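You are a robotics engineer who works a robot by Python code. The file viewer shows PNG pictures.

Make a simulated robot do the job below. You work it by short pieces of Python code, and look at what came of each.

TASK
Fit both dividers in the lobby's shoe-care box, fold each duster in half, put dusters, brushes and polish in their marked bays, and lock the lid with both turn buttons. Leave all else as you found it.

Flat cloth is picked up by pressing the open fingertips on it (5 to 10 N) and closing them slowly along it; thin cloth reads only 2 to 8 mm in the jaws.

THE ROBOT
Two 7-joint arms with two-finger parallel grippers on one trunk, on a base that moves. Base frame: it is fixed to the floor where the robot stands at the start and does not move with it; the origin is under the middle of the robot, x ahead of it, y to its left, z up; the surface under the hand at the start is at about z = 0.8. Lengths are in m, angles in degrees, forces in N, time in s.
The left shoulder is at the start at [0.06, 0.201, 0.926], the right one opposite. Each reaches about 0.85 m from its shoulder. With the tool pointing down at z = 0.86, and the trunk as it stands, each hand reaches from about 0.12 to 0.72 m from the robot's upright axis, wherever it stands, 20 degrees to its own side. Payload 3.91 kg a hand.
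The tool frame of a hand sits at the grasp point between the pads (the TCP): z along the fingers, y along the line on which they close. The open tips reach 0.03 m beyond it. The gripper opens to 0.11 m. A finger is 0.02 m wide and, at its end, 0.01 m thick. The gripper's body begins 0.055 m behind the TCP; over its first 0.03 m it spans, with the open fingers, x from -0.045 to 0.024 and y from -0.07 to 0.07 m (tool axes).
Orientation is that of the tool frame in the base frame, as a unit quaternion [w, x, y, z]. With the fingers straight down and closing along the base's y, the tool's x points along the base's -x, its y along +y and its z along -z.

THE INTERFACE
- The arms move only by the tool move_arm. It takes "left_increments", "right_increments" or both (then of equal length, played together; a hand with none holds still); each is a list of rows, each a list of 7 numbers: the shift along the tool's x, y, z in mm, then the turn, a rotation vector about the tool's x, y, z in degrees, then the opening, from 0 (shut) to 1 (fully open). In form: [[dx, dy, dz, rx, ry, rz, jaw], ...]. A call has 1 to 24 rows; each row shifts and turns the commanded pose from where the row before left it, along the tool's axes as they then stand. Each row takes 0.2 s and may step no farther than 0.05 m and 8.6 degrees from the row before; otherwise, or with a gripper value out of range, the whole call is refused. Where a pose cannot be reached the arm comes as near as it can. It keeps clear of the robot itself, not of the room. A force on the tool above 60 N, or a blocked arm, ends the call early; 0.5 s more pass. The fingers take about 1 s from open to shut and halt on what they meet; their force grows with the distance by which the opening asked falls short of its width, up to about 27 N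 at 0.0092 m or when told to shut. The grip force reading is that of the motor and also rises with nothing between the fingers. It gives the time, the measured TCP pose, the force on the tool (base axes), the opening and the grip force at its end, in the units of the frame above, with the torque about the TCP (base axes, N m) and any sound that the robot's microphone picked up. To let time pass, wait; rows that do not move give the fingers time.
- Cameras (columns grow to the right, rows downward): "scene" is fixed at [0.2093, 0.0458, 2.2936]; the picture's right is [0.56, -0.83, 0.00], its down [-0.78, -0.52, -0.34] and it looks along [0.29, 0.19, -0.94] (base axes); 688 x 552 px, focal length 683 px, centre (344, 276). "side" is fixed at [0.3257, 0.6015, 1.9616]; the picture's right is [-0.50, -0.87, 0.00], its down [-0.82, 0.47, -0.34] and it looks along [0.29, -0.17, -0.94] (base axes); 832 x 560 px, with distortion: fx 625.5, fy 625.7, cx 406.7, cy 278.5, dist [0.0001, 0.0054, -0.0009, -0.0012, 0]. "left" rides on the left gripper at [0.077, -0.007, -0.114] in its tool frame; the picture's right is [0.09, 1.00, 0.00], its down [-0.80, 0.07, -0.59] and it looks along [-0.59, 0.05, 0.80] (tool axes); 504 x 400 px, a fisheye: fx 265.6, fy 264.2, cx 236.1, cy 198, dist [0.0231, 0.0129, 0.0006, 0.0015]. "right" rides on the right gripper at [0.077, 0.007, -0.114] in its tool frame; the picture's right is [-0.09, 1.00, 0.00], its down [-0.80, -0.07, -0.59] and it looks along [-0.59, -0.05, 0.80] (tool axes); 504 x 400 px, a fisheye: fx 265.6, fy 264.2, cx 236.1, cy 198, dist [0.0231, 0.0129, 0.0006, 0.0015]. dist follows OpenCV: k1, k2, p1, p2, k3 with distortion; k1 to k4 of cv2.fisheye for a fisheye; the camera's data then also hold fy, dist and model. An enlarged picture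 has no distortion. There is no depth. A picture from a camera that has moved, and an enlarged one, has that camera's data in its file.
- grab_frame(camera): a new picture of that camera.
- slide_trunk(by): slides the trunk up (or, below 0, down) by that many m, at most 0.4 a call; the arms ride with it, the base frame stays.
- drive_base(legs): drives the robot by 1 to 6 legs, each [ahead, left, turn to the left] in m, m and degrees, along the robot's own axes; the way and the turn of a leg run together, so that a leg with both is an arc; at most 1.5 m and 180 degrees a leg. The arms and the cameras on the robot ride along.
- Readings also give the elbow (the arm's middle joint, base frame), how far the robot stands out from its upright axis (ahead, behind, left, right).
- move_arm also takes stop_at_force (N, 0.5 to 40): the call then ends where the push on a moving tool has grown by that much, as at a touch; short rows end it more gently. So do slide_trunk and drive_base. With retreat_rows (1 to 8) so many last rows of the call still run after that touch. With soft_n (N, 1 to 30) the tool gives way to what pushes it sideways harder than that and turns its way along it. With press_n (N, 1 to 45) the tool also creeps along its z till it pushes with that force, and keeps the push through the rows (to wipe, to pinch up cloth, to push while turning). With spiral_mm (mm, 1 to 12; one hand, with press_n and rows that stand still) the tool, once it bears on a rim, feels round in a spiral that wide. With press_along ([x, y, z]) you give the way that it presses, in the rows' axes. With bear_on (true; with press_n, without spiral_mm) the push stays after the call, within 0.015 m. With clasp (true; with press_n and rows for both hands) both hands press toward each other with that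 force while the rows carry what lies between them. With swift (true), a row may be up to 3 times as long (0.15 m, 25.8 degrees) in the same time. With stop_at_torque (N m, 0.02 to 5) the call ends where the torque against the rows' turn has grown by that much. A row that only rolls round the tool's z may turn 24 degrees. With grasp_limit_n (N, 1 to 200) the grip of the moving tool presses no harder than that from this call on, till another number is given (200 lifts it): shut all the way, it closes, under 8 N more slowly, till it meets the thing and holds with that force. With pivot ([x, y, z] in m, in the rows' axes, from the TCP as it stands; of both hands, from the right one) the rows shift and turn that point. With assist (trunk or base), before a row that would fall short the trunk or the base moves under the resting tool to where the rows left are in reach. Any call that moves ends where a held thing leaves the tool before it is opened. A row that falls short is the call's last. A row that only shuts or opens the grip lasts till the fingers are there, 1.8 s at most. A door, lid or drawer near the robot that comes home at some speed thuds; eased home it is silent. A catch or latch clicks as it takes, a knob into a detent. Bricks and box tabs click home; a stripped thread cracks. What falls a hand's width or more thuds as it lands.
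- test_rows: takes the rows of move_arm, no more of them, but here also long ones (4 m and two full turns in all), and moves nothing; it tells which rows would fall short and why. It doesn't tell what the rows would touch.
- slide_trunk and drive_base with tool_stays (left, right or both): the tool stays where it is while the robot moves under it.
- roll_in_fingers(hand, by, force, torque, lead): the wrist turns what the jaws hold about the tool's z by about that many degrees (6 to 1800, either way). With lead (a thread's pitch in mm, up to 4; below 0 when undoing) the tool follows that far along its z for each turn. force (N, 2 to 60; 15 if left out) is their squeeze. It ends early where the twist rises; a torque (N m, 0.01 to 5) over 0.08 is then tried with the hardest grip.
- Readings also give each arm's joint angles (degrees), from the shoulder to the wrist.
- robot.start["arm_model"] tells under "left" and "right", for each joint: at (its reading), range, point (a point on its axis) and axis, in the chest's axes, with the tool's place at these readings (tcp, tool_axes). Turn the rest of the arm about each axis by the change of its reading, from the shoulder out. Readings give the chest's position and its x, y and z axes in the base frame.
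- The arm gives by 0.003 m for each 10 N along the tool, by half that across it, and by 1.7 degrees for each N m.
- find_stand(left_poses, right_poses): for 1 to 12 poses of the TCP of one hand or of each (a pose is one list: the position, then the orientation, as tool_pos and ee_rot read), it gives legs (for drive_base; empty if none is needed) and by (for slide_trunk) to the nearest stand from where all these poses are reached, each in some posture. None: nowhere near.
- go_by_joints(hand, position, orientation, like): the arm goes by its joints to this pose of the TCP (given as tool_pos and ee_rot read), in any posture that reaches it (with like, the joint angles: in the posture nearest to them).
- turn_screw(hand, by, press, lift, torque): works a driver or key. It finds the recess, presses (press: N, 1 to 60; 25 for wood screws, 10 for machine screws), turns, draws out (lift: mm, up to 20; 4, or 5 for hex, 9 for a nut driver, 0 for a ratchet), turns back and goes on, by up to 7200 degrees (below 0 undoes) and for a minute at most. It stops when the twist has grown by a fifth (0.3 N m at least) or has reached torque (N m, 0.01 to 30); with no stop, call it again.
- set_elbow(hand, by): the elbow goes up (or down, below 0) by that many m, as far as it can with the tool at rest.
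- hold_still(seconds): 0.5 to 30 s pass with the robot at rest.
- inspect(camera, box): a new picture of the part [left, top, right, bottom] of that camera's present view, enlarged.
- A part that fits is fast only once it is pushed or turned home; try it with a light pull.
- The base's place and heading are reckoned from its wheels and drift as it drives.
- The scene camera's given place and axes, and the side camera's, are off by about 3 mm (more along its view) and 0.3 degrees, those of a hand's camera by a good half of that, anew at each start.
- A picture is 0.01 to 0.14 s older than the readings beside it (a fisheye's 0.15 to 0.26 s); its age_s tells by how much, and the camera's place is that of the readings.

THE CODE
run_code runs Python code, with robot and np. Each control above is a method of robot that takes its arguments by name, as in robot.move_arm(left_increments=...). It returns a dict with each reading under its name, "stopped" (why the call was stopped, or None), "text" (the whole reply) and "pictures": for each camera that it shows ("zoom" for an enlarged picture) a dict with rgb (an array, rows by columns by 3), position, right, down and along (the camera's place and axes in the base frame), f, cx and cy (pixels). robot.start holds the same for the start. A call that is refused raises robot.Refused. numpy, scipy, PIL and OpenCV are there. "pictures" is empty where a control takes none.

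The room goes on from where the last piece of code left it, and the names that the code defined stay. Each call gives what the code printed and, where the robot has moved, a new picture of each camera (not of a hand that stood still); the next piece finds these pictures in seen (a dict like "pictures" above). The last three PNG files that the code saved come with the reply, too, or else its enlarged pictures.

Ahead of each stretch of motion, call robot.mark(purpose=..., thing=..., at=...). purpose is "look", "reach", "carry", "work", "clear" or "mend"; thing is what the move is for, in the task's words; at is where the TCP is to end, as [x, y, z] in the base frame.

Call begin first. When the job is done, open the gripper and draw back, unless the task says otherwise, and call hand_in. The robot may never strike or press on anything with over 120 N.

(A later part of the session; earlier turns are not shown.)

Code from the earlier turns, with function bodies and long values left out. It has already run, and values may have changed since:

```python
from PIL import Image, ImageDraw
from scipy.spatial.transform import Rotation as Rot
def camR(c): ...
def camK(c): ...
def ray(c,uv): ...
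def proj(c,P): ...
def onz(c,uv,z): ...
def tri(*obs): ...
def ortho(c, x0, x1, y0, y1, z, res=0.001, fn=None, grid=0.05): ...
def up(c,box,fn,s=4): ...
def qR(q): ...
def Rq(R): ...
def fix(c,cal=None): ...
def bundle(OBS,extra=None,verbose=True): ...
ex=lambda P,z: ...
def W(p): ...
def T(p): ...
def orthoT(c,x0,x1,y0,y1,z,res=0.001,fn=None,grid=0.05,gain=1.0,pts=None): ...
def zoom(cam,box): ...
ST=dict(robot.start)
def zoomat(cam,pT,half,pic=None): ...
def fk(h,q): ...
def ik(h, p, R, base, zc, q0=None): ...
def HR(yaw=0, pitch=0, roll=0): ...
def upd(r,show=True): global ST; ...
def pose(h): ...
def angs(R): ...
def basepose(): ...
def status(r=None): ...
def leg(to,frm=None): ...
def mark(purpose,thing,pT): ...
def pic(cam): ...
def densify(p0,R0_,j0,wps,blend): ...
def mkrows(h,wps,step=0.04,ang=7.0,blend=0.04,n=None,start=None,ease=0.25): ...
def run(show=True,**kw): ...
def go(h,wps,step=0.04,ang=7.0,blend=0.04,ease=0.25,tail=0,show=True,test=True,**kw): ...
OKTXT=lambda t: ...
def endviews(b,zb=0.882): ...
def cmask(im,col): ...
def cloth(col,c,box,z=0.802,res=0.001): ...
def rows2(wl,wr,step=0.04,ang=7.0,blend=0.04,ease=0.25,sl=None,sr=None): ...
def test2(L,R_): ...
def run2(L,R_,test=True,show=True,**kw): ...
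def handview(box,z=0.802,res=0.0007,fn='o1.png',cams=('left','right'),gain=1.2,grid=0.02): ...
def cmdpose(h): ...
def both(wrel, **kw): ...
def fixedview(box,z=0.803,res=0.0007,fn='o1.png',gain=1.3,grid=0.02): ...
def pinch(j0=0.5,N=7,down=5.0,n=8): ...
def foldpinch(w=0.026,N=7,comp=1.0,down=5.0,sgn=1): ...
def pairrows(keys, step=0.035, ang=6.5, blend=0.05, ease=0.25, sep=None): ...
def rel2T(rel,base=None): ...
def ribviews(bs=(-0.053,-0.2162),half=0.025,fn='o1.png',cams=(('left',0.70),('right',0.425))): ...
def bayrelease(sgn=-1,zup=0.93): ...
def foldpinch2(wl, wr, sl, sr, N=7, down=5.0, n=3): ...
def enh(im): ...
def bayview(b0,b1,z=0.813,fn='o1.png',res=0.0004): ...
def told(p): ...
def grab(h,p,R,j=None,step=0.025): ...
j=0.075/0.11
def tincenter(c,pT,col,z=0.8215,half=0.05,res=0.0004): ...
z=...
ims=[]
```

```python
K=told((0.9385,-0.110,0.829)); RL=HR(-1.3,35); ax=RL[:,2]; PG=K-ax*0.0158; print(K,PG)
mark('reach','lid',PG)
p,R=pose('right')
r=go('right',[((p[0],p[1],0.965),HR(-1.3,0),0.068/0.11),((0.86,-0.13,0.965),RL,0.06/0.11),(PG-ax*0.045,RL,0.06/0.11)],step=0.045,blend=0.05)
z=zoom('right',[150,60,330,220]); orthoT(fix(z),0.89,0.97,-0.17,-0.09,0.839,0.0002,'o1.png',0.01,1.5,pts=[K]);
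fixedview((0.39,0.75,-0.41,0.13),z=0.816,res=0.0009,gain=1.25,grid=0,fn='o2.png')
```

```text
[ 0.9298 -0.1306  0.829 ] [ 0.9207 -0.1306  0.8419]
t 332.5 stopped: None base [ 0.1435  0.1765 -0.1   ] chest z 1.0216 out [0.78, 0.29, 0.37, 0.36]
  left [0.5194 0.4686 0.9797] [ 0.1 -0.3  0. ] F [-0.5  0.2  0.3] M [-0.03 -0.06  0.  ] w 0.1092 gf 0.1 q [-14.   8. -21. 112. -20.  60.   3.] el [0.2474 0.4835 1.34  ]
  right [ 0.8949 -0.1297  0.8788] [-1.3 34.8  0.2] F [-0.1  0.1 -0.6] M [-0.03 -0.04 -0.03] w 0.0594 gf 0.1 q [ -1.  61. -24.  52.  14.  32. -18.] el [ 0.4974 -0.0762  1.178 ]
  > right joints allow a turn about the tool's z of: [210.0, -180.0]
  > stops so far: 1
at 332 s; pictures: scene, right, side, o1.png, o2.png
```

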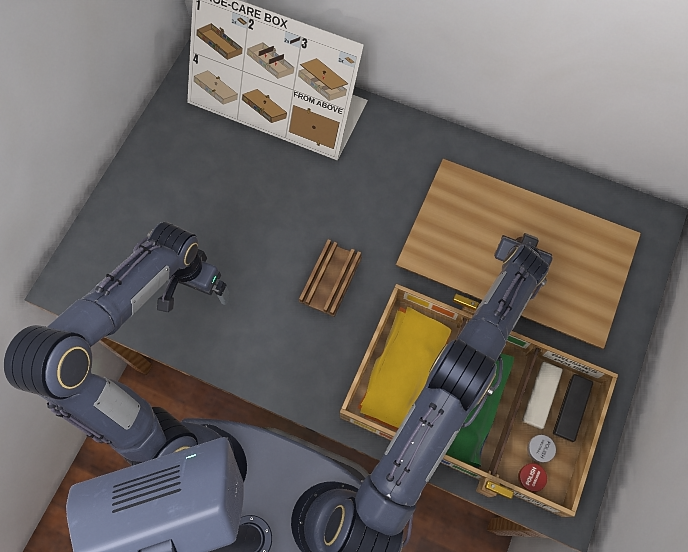

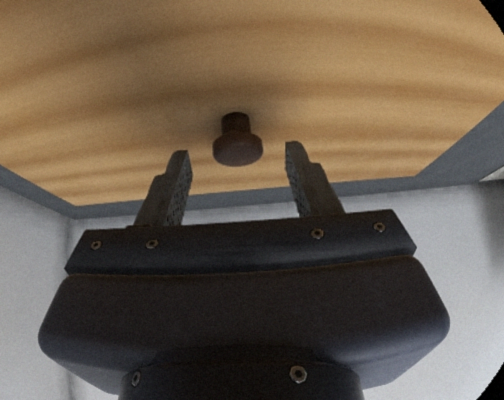

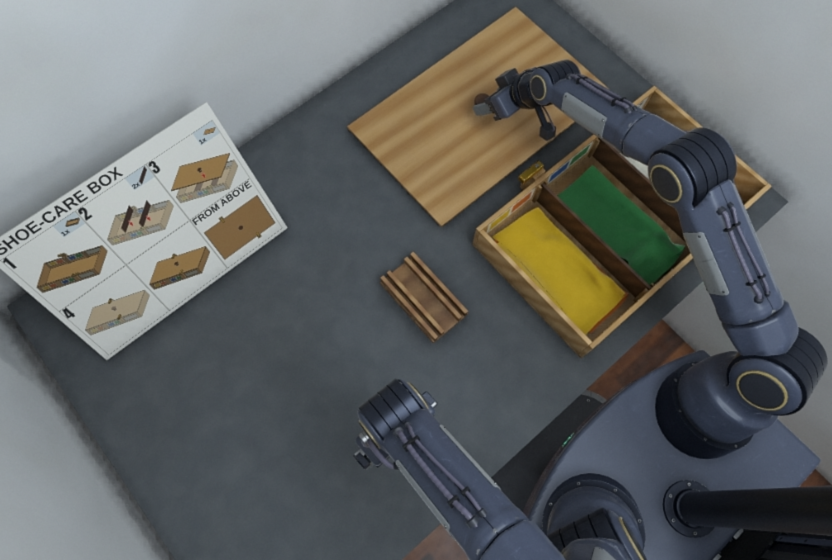

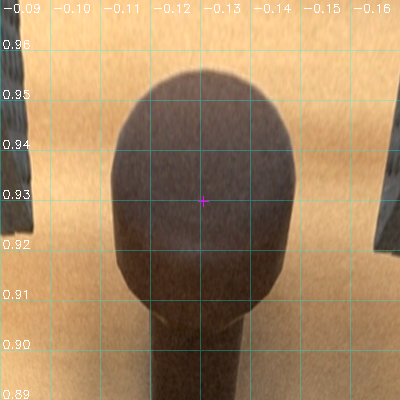

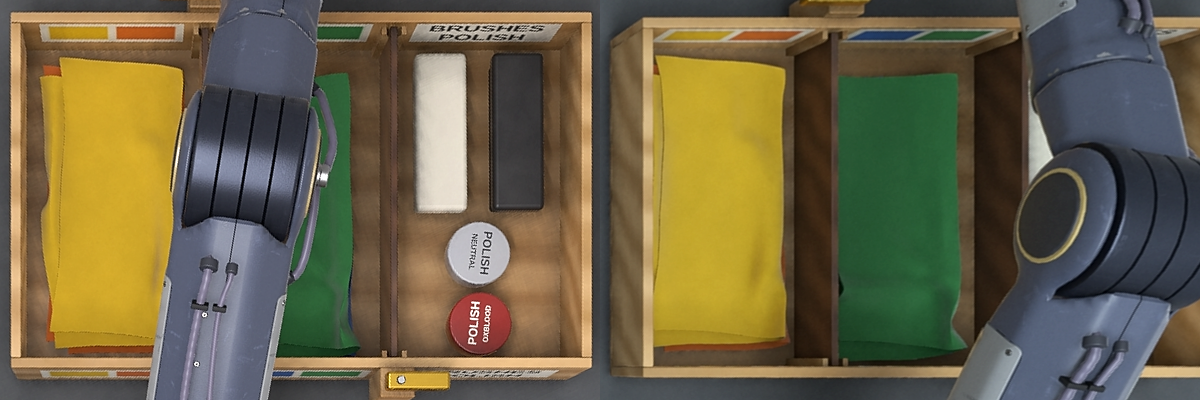

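```python
PG=np.array([0.9228,-0.1306,0.844])
CB=told((0.5645,-0.1352,0)); PE=np.array([CB[0]-0.007,CB[1],0.844+0.078]); print(PE)
for zc in (1.02,0.95):
  q0=ST['right_joint angles']
  for p in [PG,PG+[0,0,0.12]]+[np.array([a,-0.14,0.965]) for a in(0.85,0.75,0.65,0.6)]+[PE+[0,0,0.04],PE]:
    q0,e,P=ik('right',p,RL,basepose(),zc,q0); print(zc,p,np.round(q0),round(e,1),P[3])
rows=mkrows('right',[(PG,RL),(PG+[0,0,0.12],RL),(PE+[0,0,0.042],RL),(PE,RL)],step=0.045,ease=0)
print(robot.test_rows(right_increments=rows)['text'])
```

```text
[ 0.5483 -0.1474  0.922 ]
1.02 [ 0.9228 -0.1306  0.844 ] [  2.  70. -24.  39.  14.  35. -17.] 0.0 [ 0.5194 -0.0758  1.1246]
1.02 [ 0.9228 -0.1306  0.964 ] [ -2.  62. -27.  33.  12.  49. -13.] 0.0 [ 0.5011 -0.0719  1.1703]
1.02 [ 0.85  -0.14   0.965] [ -6.  47. -26.  63.  11.  35. -18.] 0.0 [ 0.4474 -0.0812  1.2457]
1.02 [ 0.75  -0.14   0.965] [-11.  31. -28.  90.   8.  23. -20.] 0.0 [ 0.3743 -0.0948  1.3025]
1.02 [ 0.65  -0.14   0.965] [-17.  17. -34. 111.   2.  16. -19.] 0.0 [ 0.2954 -0.1102  1.3338]
1.02 [ 0.6   -0.14   0.965] [-24.   9. -41. 121.  -6.  14. -14.] 0.0 [ 0.2506 -0.1203  1.341 ]
1.02 [ 0.5483 -0.1474  0.962 ] [-22.  -1. -40. 129. -24.  13.  -1.] 0.0 [ 0.1972 -0.1438  1.3369]
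1.02 [ 0.5483 -0.1474  0.922 ] [  2.   6. -20. 131. -14.   3. -13.] 0.0 [ 0.2378 -0.143   1.3352]
0.95 [ 0.9228 -0.1306  0.844 ] [ -1.  65. -26.  38.  13.  42. -15.] 0.0 [ 0.5076 -0.073   1.0862]
0.95 [ 0.9228 -0.1306  0.964 ] [ -2.  62. -27.  21.  11.  61. -11.] 0.0 [ 0.5    -0.0731  1.1022]
0.95 [ 0.85  -0.14   0.965] [ -9.  44. -28.  57.   9.  45. -15.] 0.0 [ 0.4324 -0.0773  1.1918]
0.95 [ 0.75  -0.14   0.965] [-16.  27. -32.  84.   4.  34. -15.] 0.0 [ 0.3469 -0.0903  1.2486]
0.95 [ 0.65  -0.14   0.965] [-25.  10. -36. 105. -10.  29.  -7.] 0.0 [ 0.2535 -0.1183  1.2711]
0.95 [ 0.6   -0.14   0.965] [-26.  -0. -35. 114. -23.  29.   2.] 0.0 [ 0.2008 -0.1424  1.2674]
0.95 [ 0.5483 -0.1474  0.962 ] [-23. -10. -31. 122. -31.  32.   7.] 0.0 [ 0.1448 -0.1623  1.2541]
0.95 [ 0.5483 -0.1474  0.922 ] [-21.  -6. -35. 126. -30.  22.   4.] 0.0 [ 0.1703 -0.1529  1.2618]
every row is in reach
at 332 s; pictures: scene, side
```

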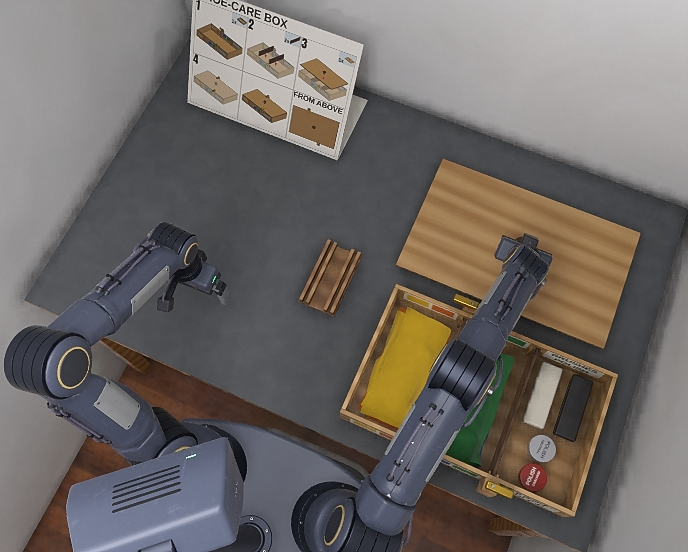

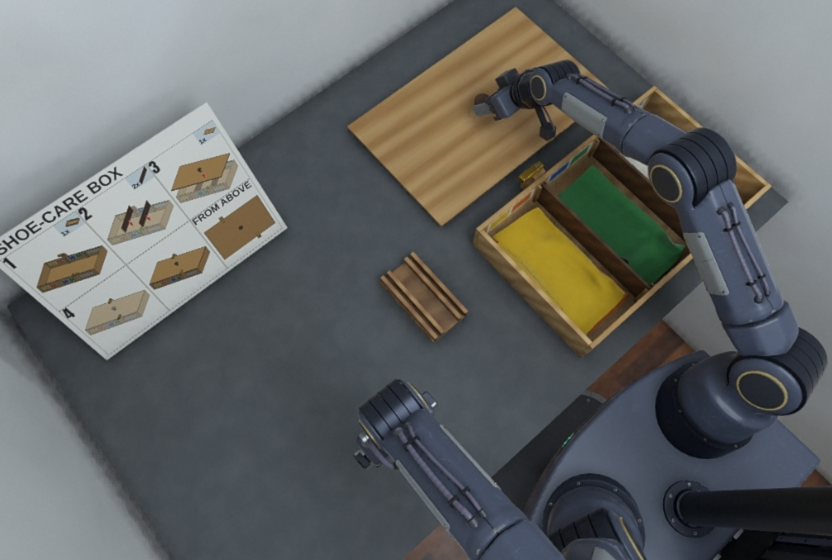

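```python
RL=HR(-1.3,30); PG=np.array([0.924,-0.1306,0.844])
mark('reach','lid',PG)
r=grab('right',PG,RL,0.048/0.11,step=0.02)
F0=T(ST['right_contact_force']); GL=pose('right')
assert 0.028<ST['right_grip_width']<0.038
mark('carry','lid',(0.549,-0.1474,0.922))
r=go('right',[(GL[0]+[0,0,0.03],GL[1])],step=0.015,tail=2)
```

```text
t 334.5 stopped: None base [ 0.1435  0.1765 -0.1   ] chest z 1.0216 out [0.81, 0.29, 0.37, 0.36]
  left [0.5194 0.4688 0.9796] [ 0.1 -0.3  0. ] F [-0.5  0.2  0.4] M [-0.03 -0.07  0.  ] w 0.1092 gf 0.1 q [-14.   8. -21. 112. -20.  60.   3.] el [0.2474 0.4835 1.34  ]
  right [ 0.9249 -0.1303  0.8452] [-1.2 30.1  0.1] F [-0.   1.5 -0.5] M [ 0.07 -0.08  0.03] w 0.0354 gf 27.2 q [  3.  73. -26.  30.  13.  45. -14.] el [ 0.5244 -0.0729  1.108 ]
  > right joints allow a turn about the tool's z of: [190.0, -170.0]
  > stops so far: 1
t 335.6 stopped: None base [ 0.1435  0.1765 -0.1   ] chest z 1.0216 out [0.81, 0.29, 0.37, 0.36]
  left [0.5197 0.4683 0.9797] [ 0.1 -0.3  0.1] F [-0.6  0.3  0.2] M [-0.04 -0.07  0.  ] w 0.1092 gf 0.0 q [-14.   8. -21. 112. -20.  61.   4.] el [0.2465 0.4837 1.34  ]
  right [ 0.9244 -0.1313  0.8741] [-1.4 29.9 -0.2] F [ 0.1  0.2 -7.6] M [-0.03  0.01 -0.04] w 0.0354 gf 26.9 q [  2.  71. -26.  30.  12.  48. -13.] el [ 0.5205 -0.0722  1.123 ]
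  > right joints allow a turn about the tool's z of: [190.0, -170.0]
  > stops so far: 1
at 336 s; pictures: scene, right, side
```

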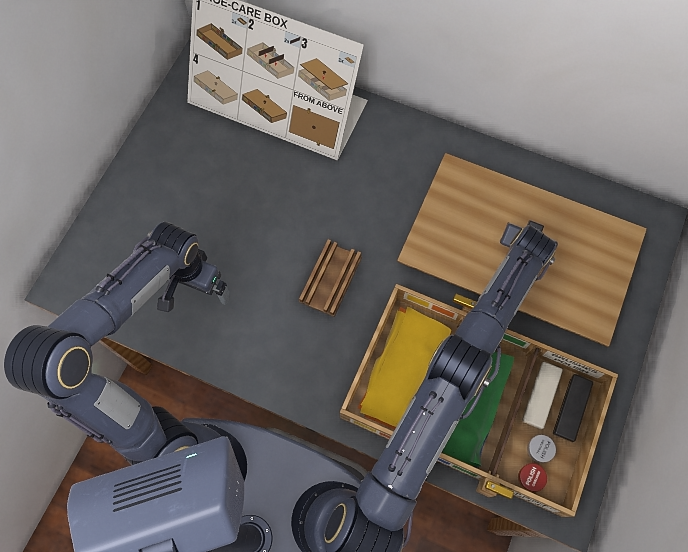

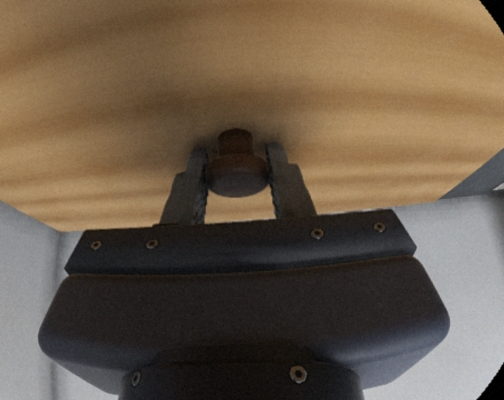

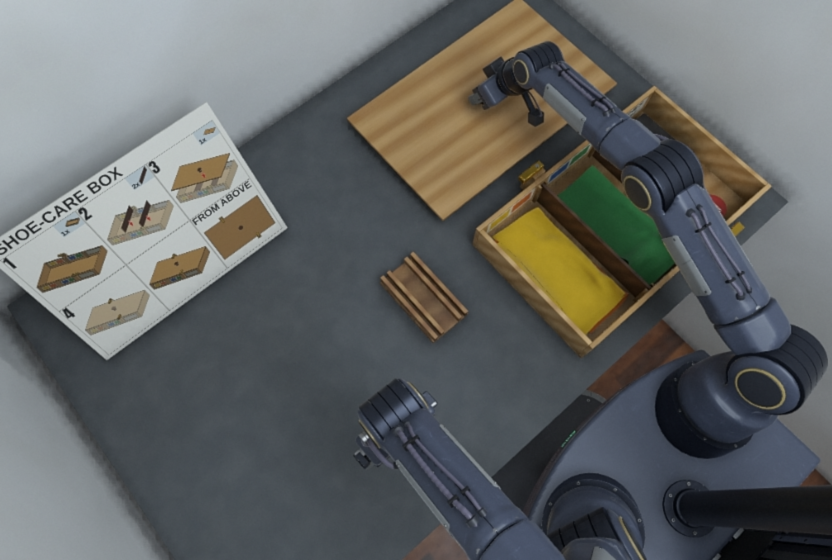

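```python
PE=np.array([CB[0]+(GL[0][0]-0.9298),CB[1]+0.0003,GL[0][2]+0.078]); print(PE)
mark('carry','lid',PE)
r=go('right',[((0.918,-0.131,0.978),GL[1]),((PE[0],PE[1],0.978),GL[1]),((PE[0],PE[1],0.958),)],step=0.028,blend=0.03,tail=1)
def lidviews(z,fn='o1.png',half=0.025,pts=None):
    ims=[]
    for cam in('scene','side'):
        row=[]
        for (a,b) in[(0.4115,0.1146),(0.7175,0.1146),(0.7175,-0.385),(0.4115,-0.385)]:
            zz=zoomat(cam,[a,b,z],40); orthoT(fix(zz),a-half,a+half,b-half,b+half,z,0.00018,fn,0.01,1.3,pts=[(a,b)]); row.append(np.array(Image.open(fn)))
        ims.append(np.hstack(row))
    Image.fromarray(np.vstack(ims)).save(fn)
lidviews(pose('right')[0][2]-GL[0][2]+0.809)
```

```text
[ 0.5504 -0.1471  0.9232]
t 340.1 stopped: None base [ 0.1436  0.1765 -0.1   ] chest z 1.0213 out [0.43, 0.29, 0.37, 0.38]
  left [0.5195 0.4682 0.9798] [ 0.1 -0.3  0.1] F [-0.4  0.4  0.1] M [-0.06 -0.05  0.  ] w 0.1092 gf 0.0 q [-14.   8. -21. 112. -20.  61.   3.] el [0.2484 0.4834 1.34  ]
  right [ 0.5491 -0.1473  0.9564] [-1.4 30.3  0.1] F [-0.2  0.  -7.9] M [-0.01 -0.05 -0.03] w 0.0354 gf 27.0 q [-30.   2. -48. 126. -19.  18.  -6.] el [ 0.2103 -0.1348  1.341 ]
  > right joints allow a turn about the tool's z of: [260.0, -160.0]
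  > stops so far: 1
at 340 s; pictures: scene, right, side, o1.png
```

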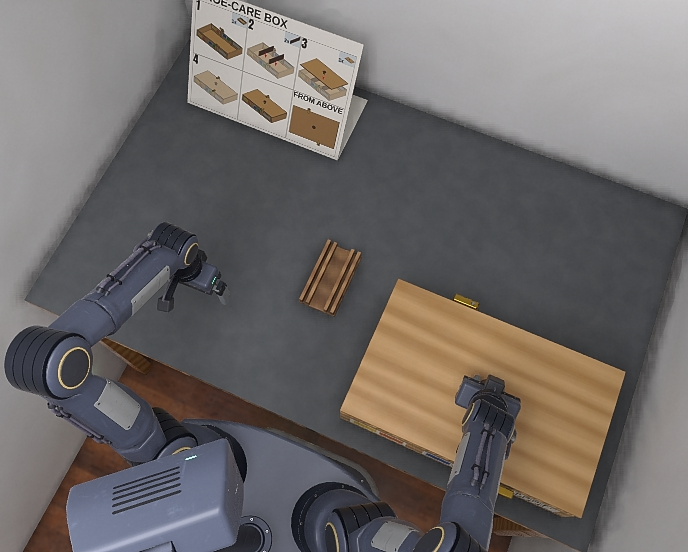

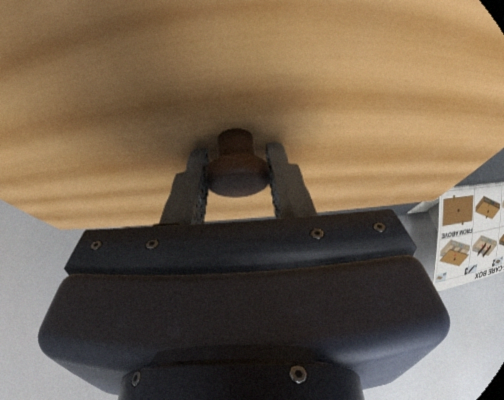

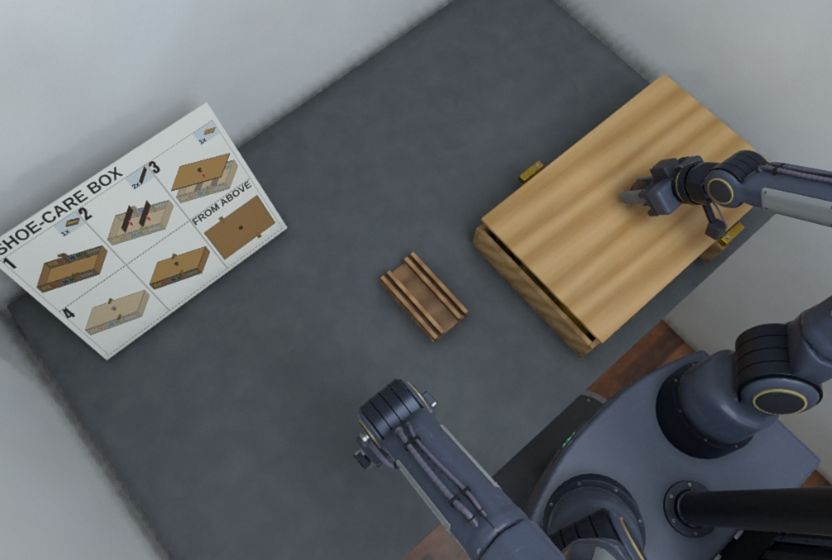

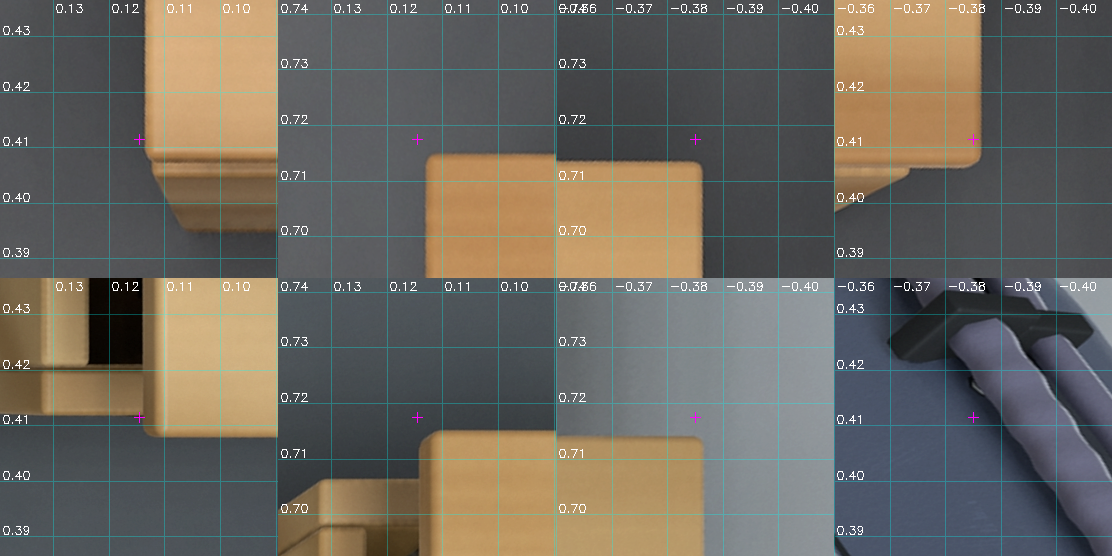

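```python
p,R=pose('right'); Rn=Rot.from_euler('z',0.1,degrees=True).as_matrix()@R
q=p+[0.0033,0.0014,0]
mark('carry','lid',(q[0],q[1],0.922))
r=go('right',[(q+[0,0,-0.003],Rn),((q[0],q[1],0.915),Rn)],step=0.005,blend=0.001,ease=0,stop_at_force=7)
lidviews(0.8865)
```

```text
t 342.7 stopped: stopped in row 9 (right hand): the force on the tool changed by as much as was asked; the commanded pose now lies on the row's line, as far along as the tool got base [ 0.1436  0.1765 -0.1   ] chest z 1.0212 out [0.44, 0.29, 0.37, 0.38]
  left [0.5195 0.4683 0.9797] [ 0.1 -0.3  0.1] F [-0.4  0.3  0.2] M [-0.04 -0.04  0.  ] w 0.1092 gf 0.0 q [-14.   8. -21. 111. -20.  61.   3.] el [0.2484 0.4834 1.34  ]
  right [ 0.5527 -0.1451  0.9197] [-1.4 30.2  0.1] F [ 0.   0.2 -7.9] M [-0.04 -0.01 -0.03] w 0.0354 gf 27.3 q [-16.   9. -39. 128.  -1.   9. -23.] el [ 0.2529 -0.1242  1.34  ]
  > right joints allow a turn about the tool's z of: [270.0, -210.0]
  > stops so far: 1
  > stopped in row 9 (right hand): the force on the tool changed by as much as was asked; the commanded pose now lies on the row's line, as far along as the tool got
at 343 s; pictures: scene, right, side, o1.png
```

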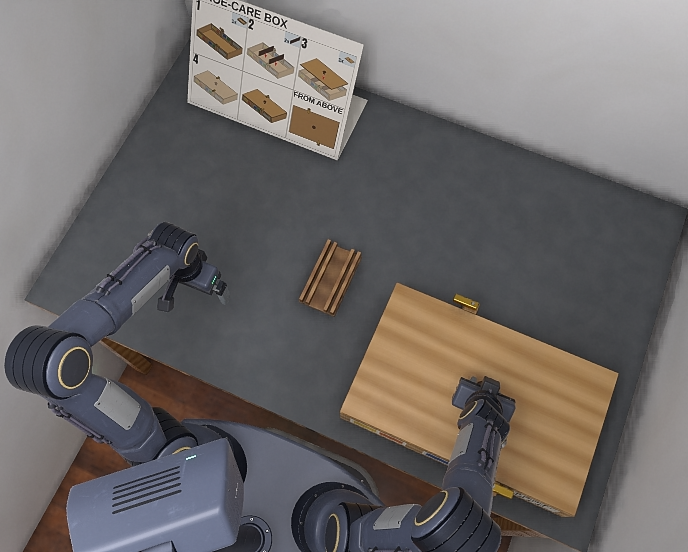

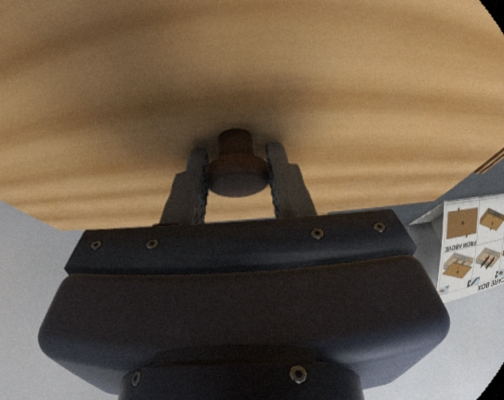

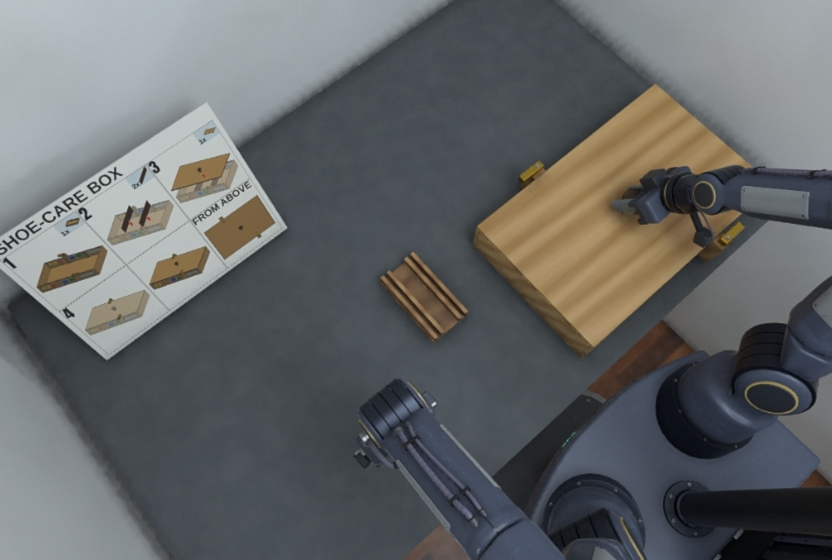

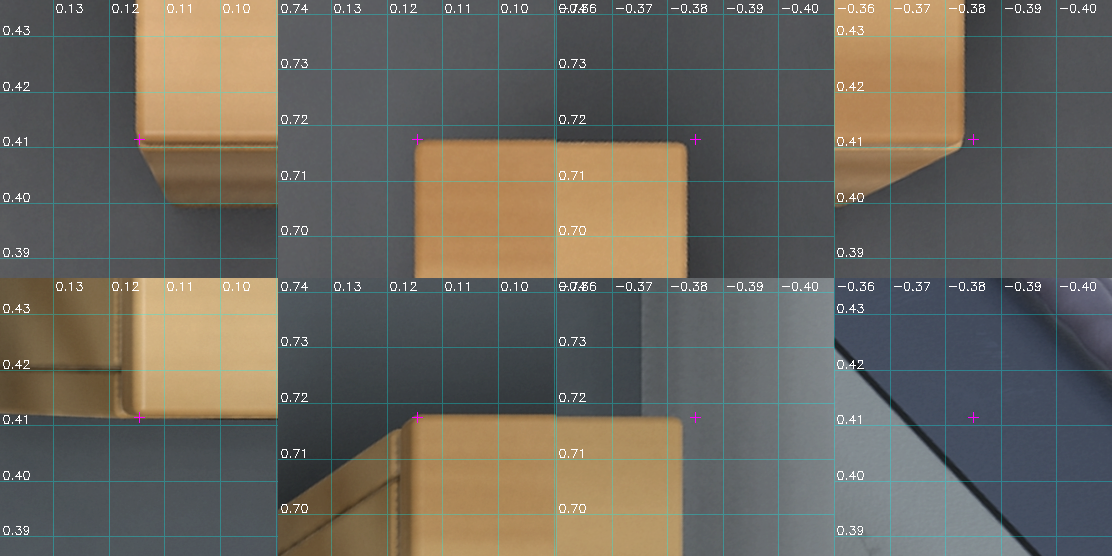

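```python
p,R=pose('right')
mark('clear','lid',(p[0]-0.02,p[1],0.98))
rows=mkrows('right',[(p+[0,0,-0.0015],R,0)],n=1,ease=0)+[[0,0,0,0,0,0,0.052/0.11]]
r=run(right_increments=rows)
BF=told((0.7322,-0.0537,0.9215)); BN=told((0.3969,-0.2173,0.9215)); print(BF,BN)
mark('reach','far turn button',BF)
jb=0.034/0.11
p,R=pose('right')
r=go('right',[(p+[-0.015,0,0.062],R,0.052/0.11),((BF[0],BF[1],0.985),HR(-91.3),jb),((BF[0],BF[1],0.95),HR(-91.3),jb)],step=0.04,ang=7.5,blend=0.025)
z=zoom('right',[150,40,330,220]); orthoT(fix(z),BF[0]-0.04,BF[0]+0.04,BF[1]-0.03,BF[1]+0.06,0.902,0.00016,'o1.png',0.01,1.2,pts=[pose('right')[0]]);
```

```text
t 343.7 stopped: None base [ 0.1435  0.1765 -0.1   ] chest z 1.0214 out [0.44, 0.29, 0.37, 0.38]
  left [0.5193 0.4688 0.9794] [ 0.1 -0.3  0. ] F [-0.6  0.3 -0.1] M [-0.04 -0.06  0.  ] w 0.1092 gf 0.0 q [-14.   8. -21. 111. -20.  60.   3.] el [0.2494 0.4832 1.34  ]
  right [ 0.5535 -0.1461  0.9192] [-1.2 30.5 -0. ] F [-1.2  1.4  4.2] M [-0.1  -0.02 -0.04] w 0.0522 gf 0.1 q [-15.   9. -37. 128.  -0.   9. -25.] el [ 0.2547 -0.1256  1.34  ]
  > right joints allow a turn about the tool's z of: [270.0, -210.0]
  > stops so far: 1
[ 0.7248 -0.0697  0.9215] [ 0.3859 -0.2256  0.9215]
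t 347.8 stopped: None base [ 0.1435  0.1765 -0.1   ] chest z 1.0213 out [0.64, 0.29, 0.37, 0.29]
  left [0.5193 0.4688 0.9797] [ 0.1 -0.3  0. ] F [-0.4  0.1  0. ] M [-0.03 -0.05  0.  ] w 0.1092 gf 0.1 q [-14.   8. -21. 112. -20.  61.   3.] el [0.2474 0.4835 1.34  ]
  right [ 0.7238 -0.0687  0.9488] [-91.3  -0.2   0.3] F [0.  0.2 0.3] M [-0.04  0.01 -0.02] w 0.0342 gf 0.2 q [-23.  49. -43.  68.  12.  70.  79.] el [ 0.4367 -0.0072  1.264 ]
  > right joints allow a turn about the tool's z of: [110.0, -280.0]
  > stops so far: 1
at 348 s; pictures: scene, right, side, o1.png
```

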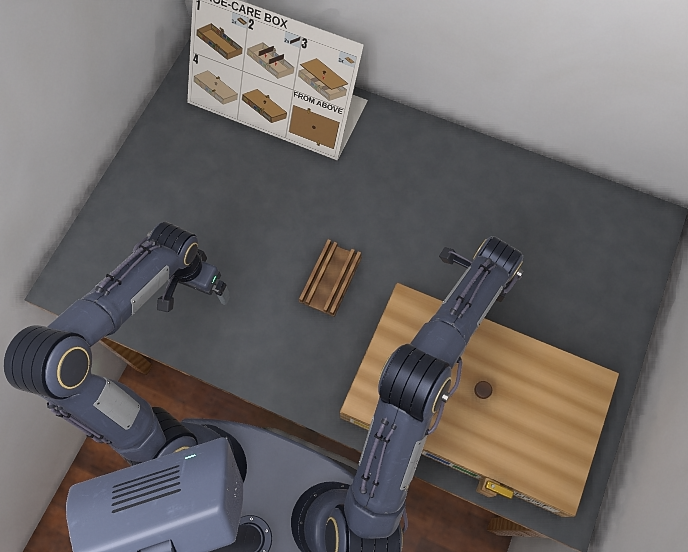

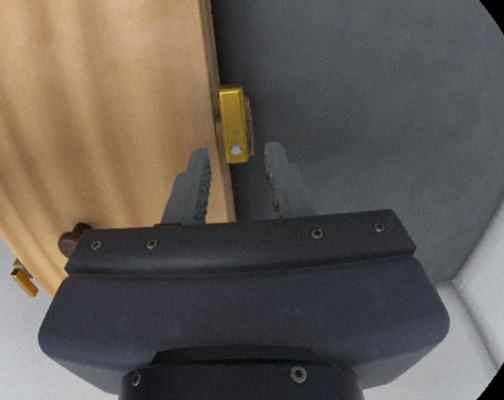

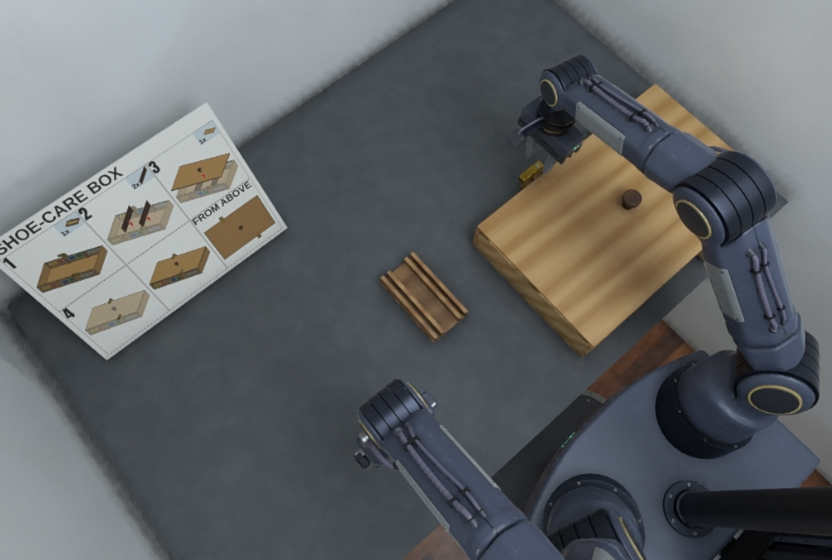

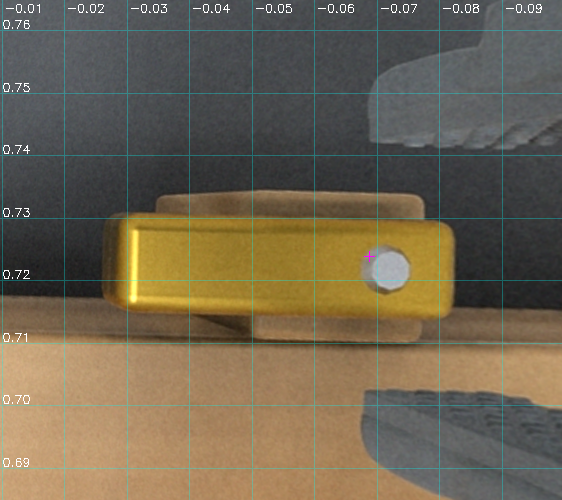

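```python
mark('reach','far turn button',(0.723,-0.0703,0.9215))
r=grab('right',(0.7230,-0.0703,0.9215),HR(-91.3),0.026/0.11,step=0.015)
```

```text
t 349.2 stopped: None base [ 0.1435  0.1765 -0.1   ] chest z 1.0212 out [0.64, 0.29, 0.37, 0.29]
  left [0.5192 0.4688 0.9797] [ 0.1 -0.3  0. ] F [-0.5  0.3  0.2] M [-0.04 -0.05  0.  ] w 0.1092 gf 0.0 q [-14.   8. -21. 112. -20.  61.   3.] el [0.2474 0.4835 1.34  ]
  right [ 0.7226 -0.0703  0.9213] [-91.3   0.1  -0.1] F [-2.9 -0.4  0.1] M [ 0.   -0.09  0.01] w 0.0156 gf 27.5 q [-22.  50. -43.  70.  13.  65.  78.] el [ 0.444  -0.0065  1.257 ]
  > right joints allow a turn about the tool's z of: [110.0, -280.0]
  > stops so far: 1
at 349 s; pictures: scene, right, side
```

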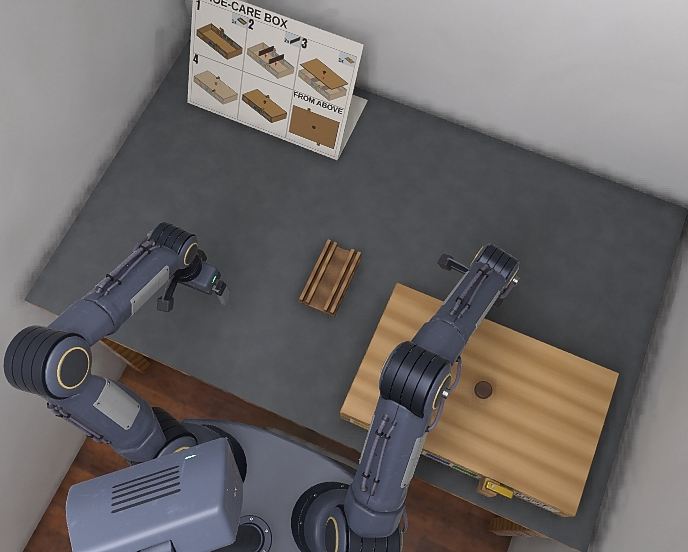

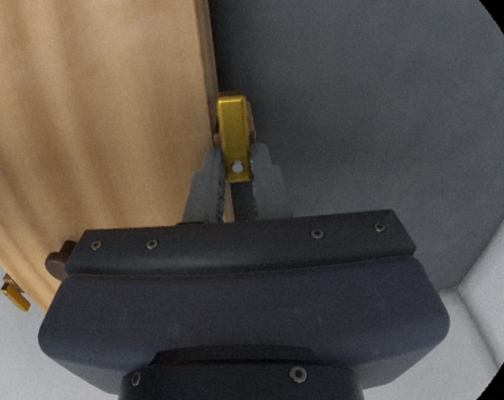

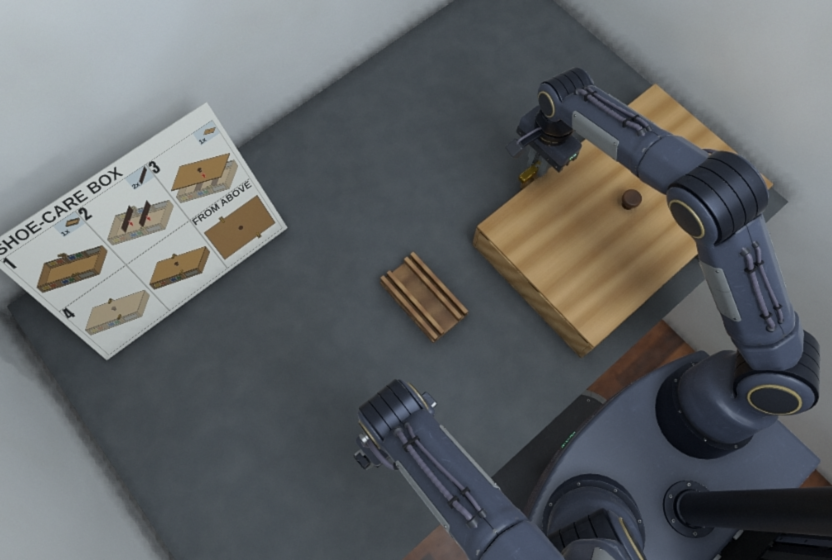

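```python
def turnrows(shiftT=(0,0,0),deg=90):
    p,R=pose('right'); s=R.T@np.array(shiftT)*1000
    st=np.array([3,6]+[8]*9+[6,3],float); st*=deg/st.sum()
    return [[float(s[0])*(i==0),float(s[1])*(i==0),float(s[2])*(i==0),0,0,-float(d),0] for i,d in enumerate(st)]
mark('work','far turn button',pose('right')[0])
r=run(right_increments=turnrows((-0.0005,0,0)),stop_at_torque=0.45)
```

```text
t 352.2 stopped: None base [ 0.1435  0.1765 -0.1   ] chest z 1.0213 out [0.63, 0.29, 0.37, 0.3]
  left [0.5195 0.4691 0.9795] [ 0.1 -0.3  0. ] F [-0.4  0.3  0.2] M [-0.05 -0.05  0.  ] w 0.1092 gf 0.1 q [-14.   8. -21. 112. -20.  61.   3.] el [0.2465 0.4837 1.34  ]
  right [ 0.7249 -0.0681  0.9214] [-1.4  0.3 -0. ] F [4.9 4.3 0.4] M [ 0.07 -0.25 -0.27] w 0.0156 gf 27.1 q [-12.  46. -22.  70.  -5.  64.  -0.] el [ 0.4383 -0.0603  1.26  ]
  > right joints allow a turn about the tool's z of: [200.0, -190.0]
  > stops so far: 1
at 352 s; pictures: scene, right, side
```

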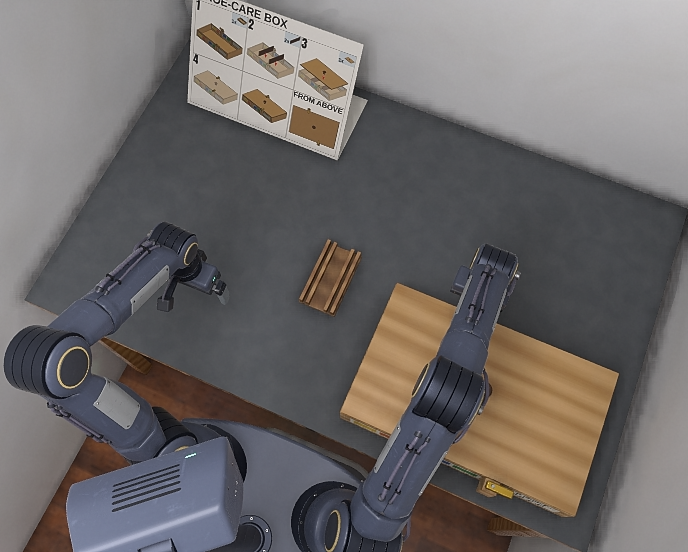

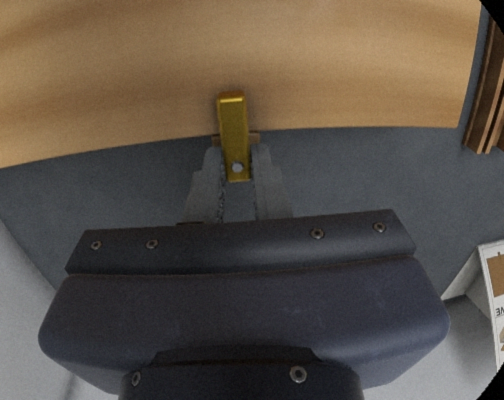

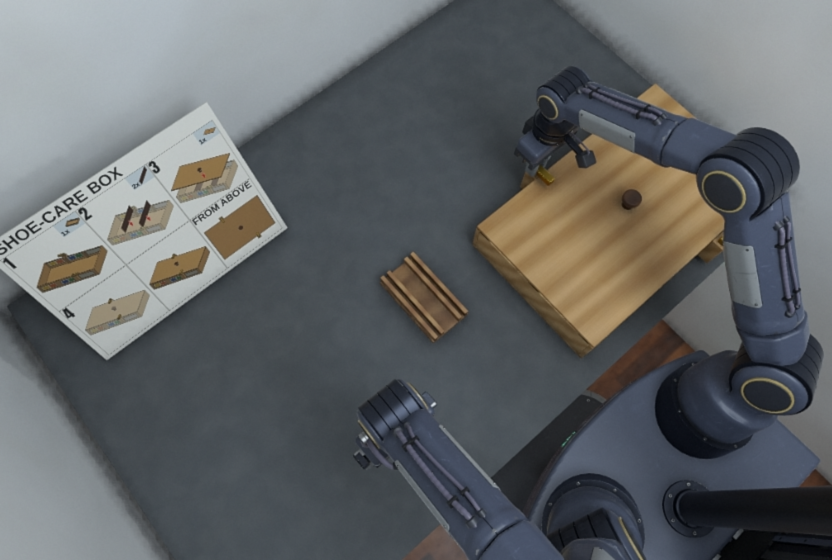

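```python
mark('clear','far turn button',(0.725,-0.068,0.98))
r=run(right_increments=[[0,0,0,0,0,0,jb]],show=False)
mark('reach','near turn button',BN)
p,R=pose('right')
r=go('right',[((p[0],p[1],0.985),R,jb),((BN[0]+0.005,BN[1],0.985),HR(-91.3),jb),((BN[0],BN[1],0.95),HR(-91.3),jb)],step=0.04,ang=7.5,blend=0.025)
z=zoom('right',[150,60,330,220]); orthoT(fix(z),BN[0]-0.04,BN[0]+0.04,BN[1]-0.055,BN[1]+0.035,0.902,0.00016,'o1.png',0.01,1.2,pts=[pose('right')[0]]);
```

```text
t 357.5 stopped: None base [ 0.1435  0.1765 -0.1   ] chest z 1.0208 out [0.42, 0.29, 0.37, 0.45]
  left [0.5193 0.4683 0.9798] [ 0.1 -0.3  0.1] F [-0.7  0.5 -0.1] M [-0.08 -0.1   0.  ] w 0.1092 gf 0.2 q [-14.   8. -21. 111. -20.  61.   3.] el [0.2484 0.4833 1.339 ]
  right [ 0.3842 -0.2278  0.9505] [-91.5  -0.2   0.1] F [0.  0.2 0.4] M [-0.02  0.02 -0.02] w 0.0336 gf 0.0 q [-17. -12. -48. 124. -32.  58.  76.] el [ 0.131 -0.157  1.324]
  > right joints allow a turn about the tool's z of: [100.0, -290.0]
  > stops so far: 1
at 357 s; pictures: scene, right, side, o1.png
```

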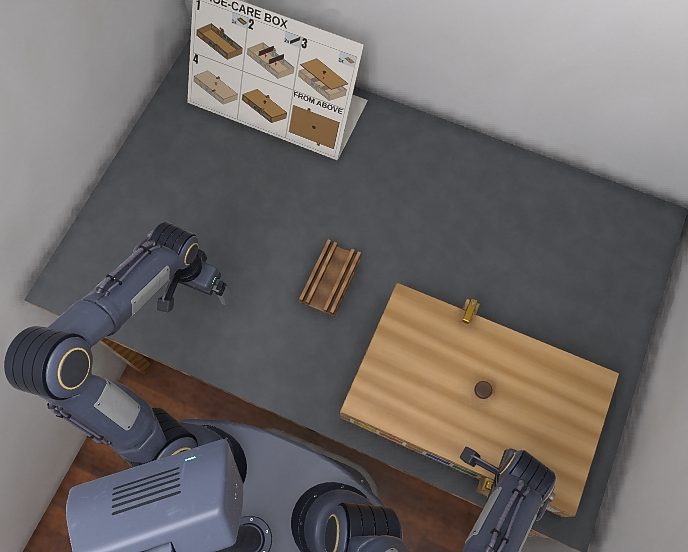

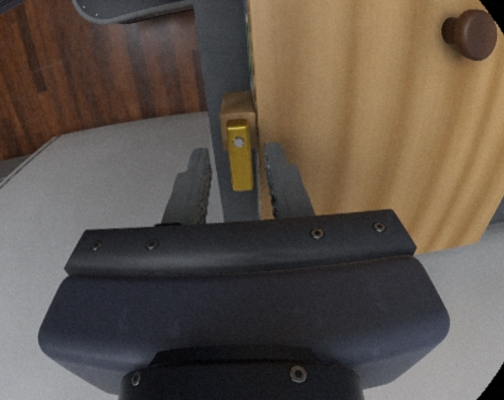

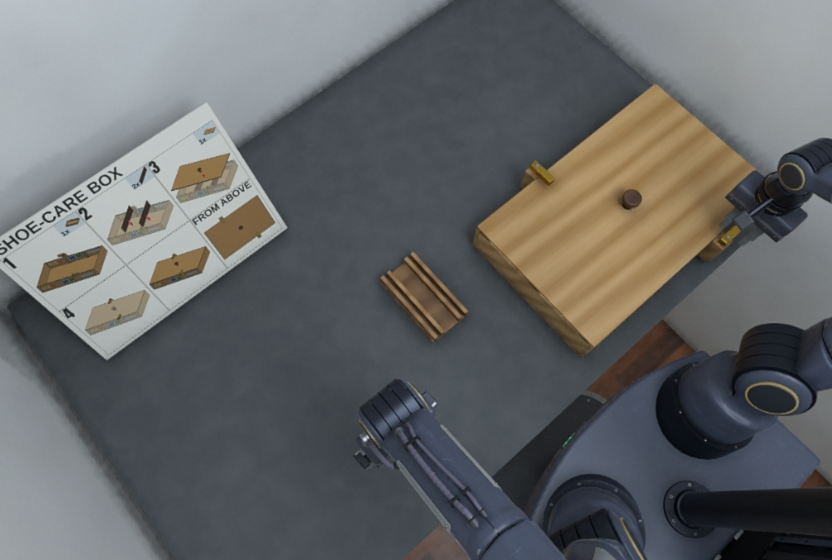

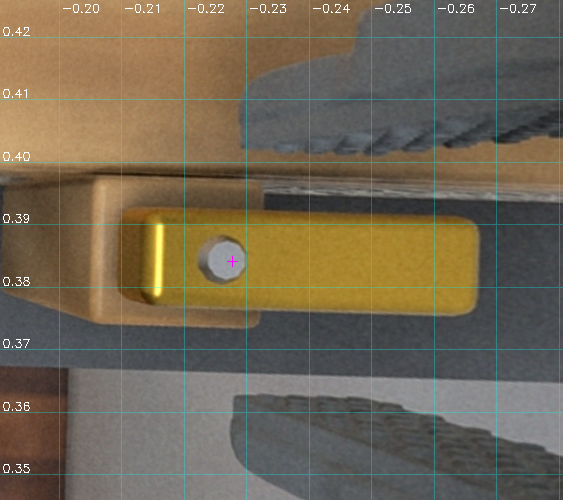

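```python
mark('reach','near turn button',(0.3848,-0.223,0.9215))
r=grab('right',(0.3848,-0.223,0.9215),HR(-91.4),0.026/0.11,step=0.015)
F=T(ST['right_contact_force']); assert 0.013<ST['right_grip_width']<0.018 and np.linalg.norm(F)<12
mark('work','near turn button',pose('right')[0])
r=run(right_increments=turnrows((float(np.clip(F[0]*0.00018,-0.001,0.001)),0,0)),stop_at_torque=0.45)
```

```text
t 359.2 stopped: None base [ 0.1435  0.1765 -0.1   ] chest z 1.0207 out [0.42, 0.29, 0.37, 0.45]
  left [0.5192 0.4682 0.9798] [ 0.1 -0.3  0.1] F [-0.7  0.6  0. ] M [-0.09 -0.09  0.  ] w 0.1092 gf 0.0 q [-14.   8. -21. 111. -20.  61.   3.] el [0.2484 0.4833 1.339 ]
  right [ 0.3849 -0.2236  0.9216] [-91.    0.1  -0.1] F [0.  0.  0.1] M [-0.01  0.02 -0.01] w 0.0156 gf 27.0 q [-16.  -7. -52. 127. -30.  49.  73.] el [ 0.1598 -0.15    1.332 ]
  > right joints allow a turn about the tool's z of: [100.0, -280.0]
  > stops so far: 1
t 362.1 stopped: None base [ 0.1435  0.1765 -0.1   ] chest z 1.0213 out [0.42, 0.29, 0.37, 0.46]
  left [0.5193 0.4684 0.9798] [ 0.1 -0.3  0.1] F [-0.6  0.5 -0.1] M [-0.08 -0.08  0.  ] w 0.1092 gf 0.0 q [-14.   8. -21. 111. -20.  61.   3.] el [0.2484 0.4834 1.34  ]
  right [ 0.3854 -0.2232  0.9216] [-1.4  0.1 -0. ] F [1.5 2.5 0.1] M [-0.09  0.02 -0.05] w 0.0156 gf 26.6 q [-34. -12. -66. 127. -36.  52. -11.] el [ 0.1433 -0.1734  1.319 ]
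  > right joints allow a turn about the tool's z of: [190.0, -190.0]
  > stops so far: 1
at 362 s; pictures: scene, right, side
```

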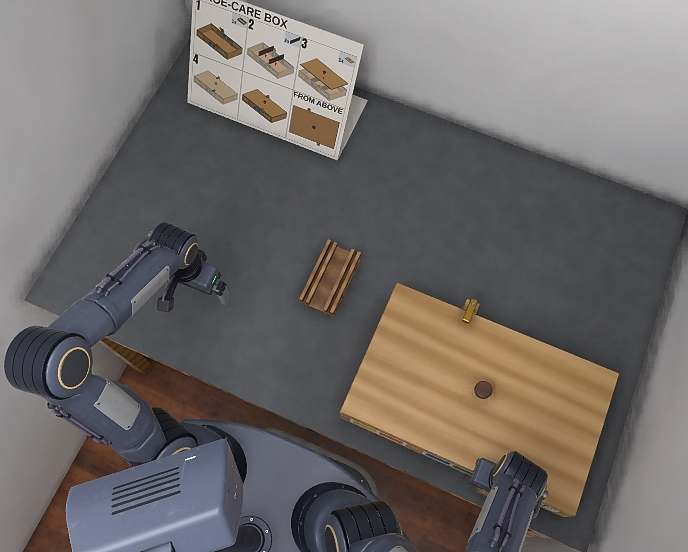

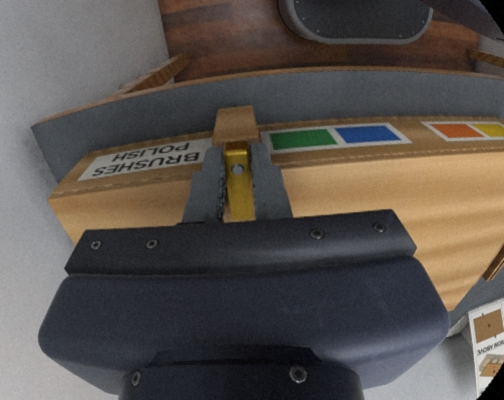

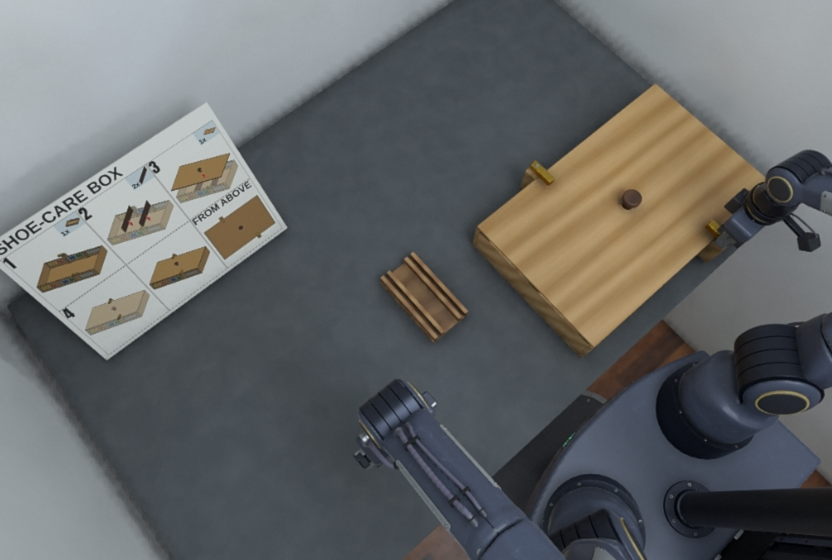

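```python
p,R=pose('right')
mark('clear','near turn button',(0.39,-0.26,1.05))
r=run(right_increments=[[0,0,0,0,0,0,jb]],show=False)
r=go('right',[((p[0],p[1],0.98),R,0.4),((0.40,-0.26,1.05),R,1.0)],step=0.035,blend=0.03,tail=2)
fixedview((0.36,0.78,-0.42,0.15),z=0.895,res=0.0009,gain=1.2,grid=0,fn='o1.png')
c=pic('right'); z=zoomat('right',[BN[0]+0.01,BN[1],0.9],45,c); orthoT(fix(z),BN[0]-0.03,BN[0]+0.06,BN[1]-0.05,BN[1]+0.05,0.902,0.0002,'o2.png',0.01,1.2)
z=zoomat('scene',[0.72,-0.054,0.9],40); orthoT(fix(z),0.67,0.76,-0.104,-0.004,0.902,0.0002,'o3.png',0.01,1.2);
```

```text
t 364.6 stopped: None base [ 0.1435  0.1765 -0.1   ] chest z 1.0215 out [0.42, 0.29, 0.37, 0.51]
  left [0.5192 0.4681 0.9799] [ 0.1 -0.3  0.1] F [-0.6  0.4  0. ] M [-0.07 -0.08  0.  ] w 0.1092 gf 0.1 q [-14.   8. -21. 111. -20.  61.   3.] el [0.2484 0.4834 1.34  ]
  right [ 0.3997 -0.2589  1.051 ] [-1.2  0.4 -0.3] F [-0.4  0.3  0.1] M [-0.04 -0.04 -0.02] w 0.1095 gf 0.1 q [-30. -21. -47. 108. -35.  82. -12.] el [ 0.0957 -0.1892  1.297 ]
  > right joints allow a turn about the tool's z of: [200.0, -190.0]
  > stops so far: 1
at 365 s; pictures: scene, right, side, o1.png, o2.png, o3.png
```

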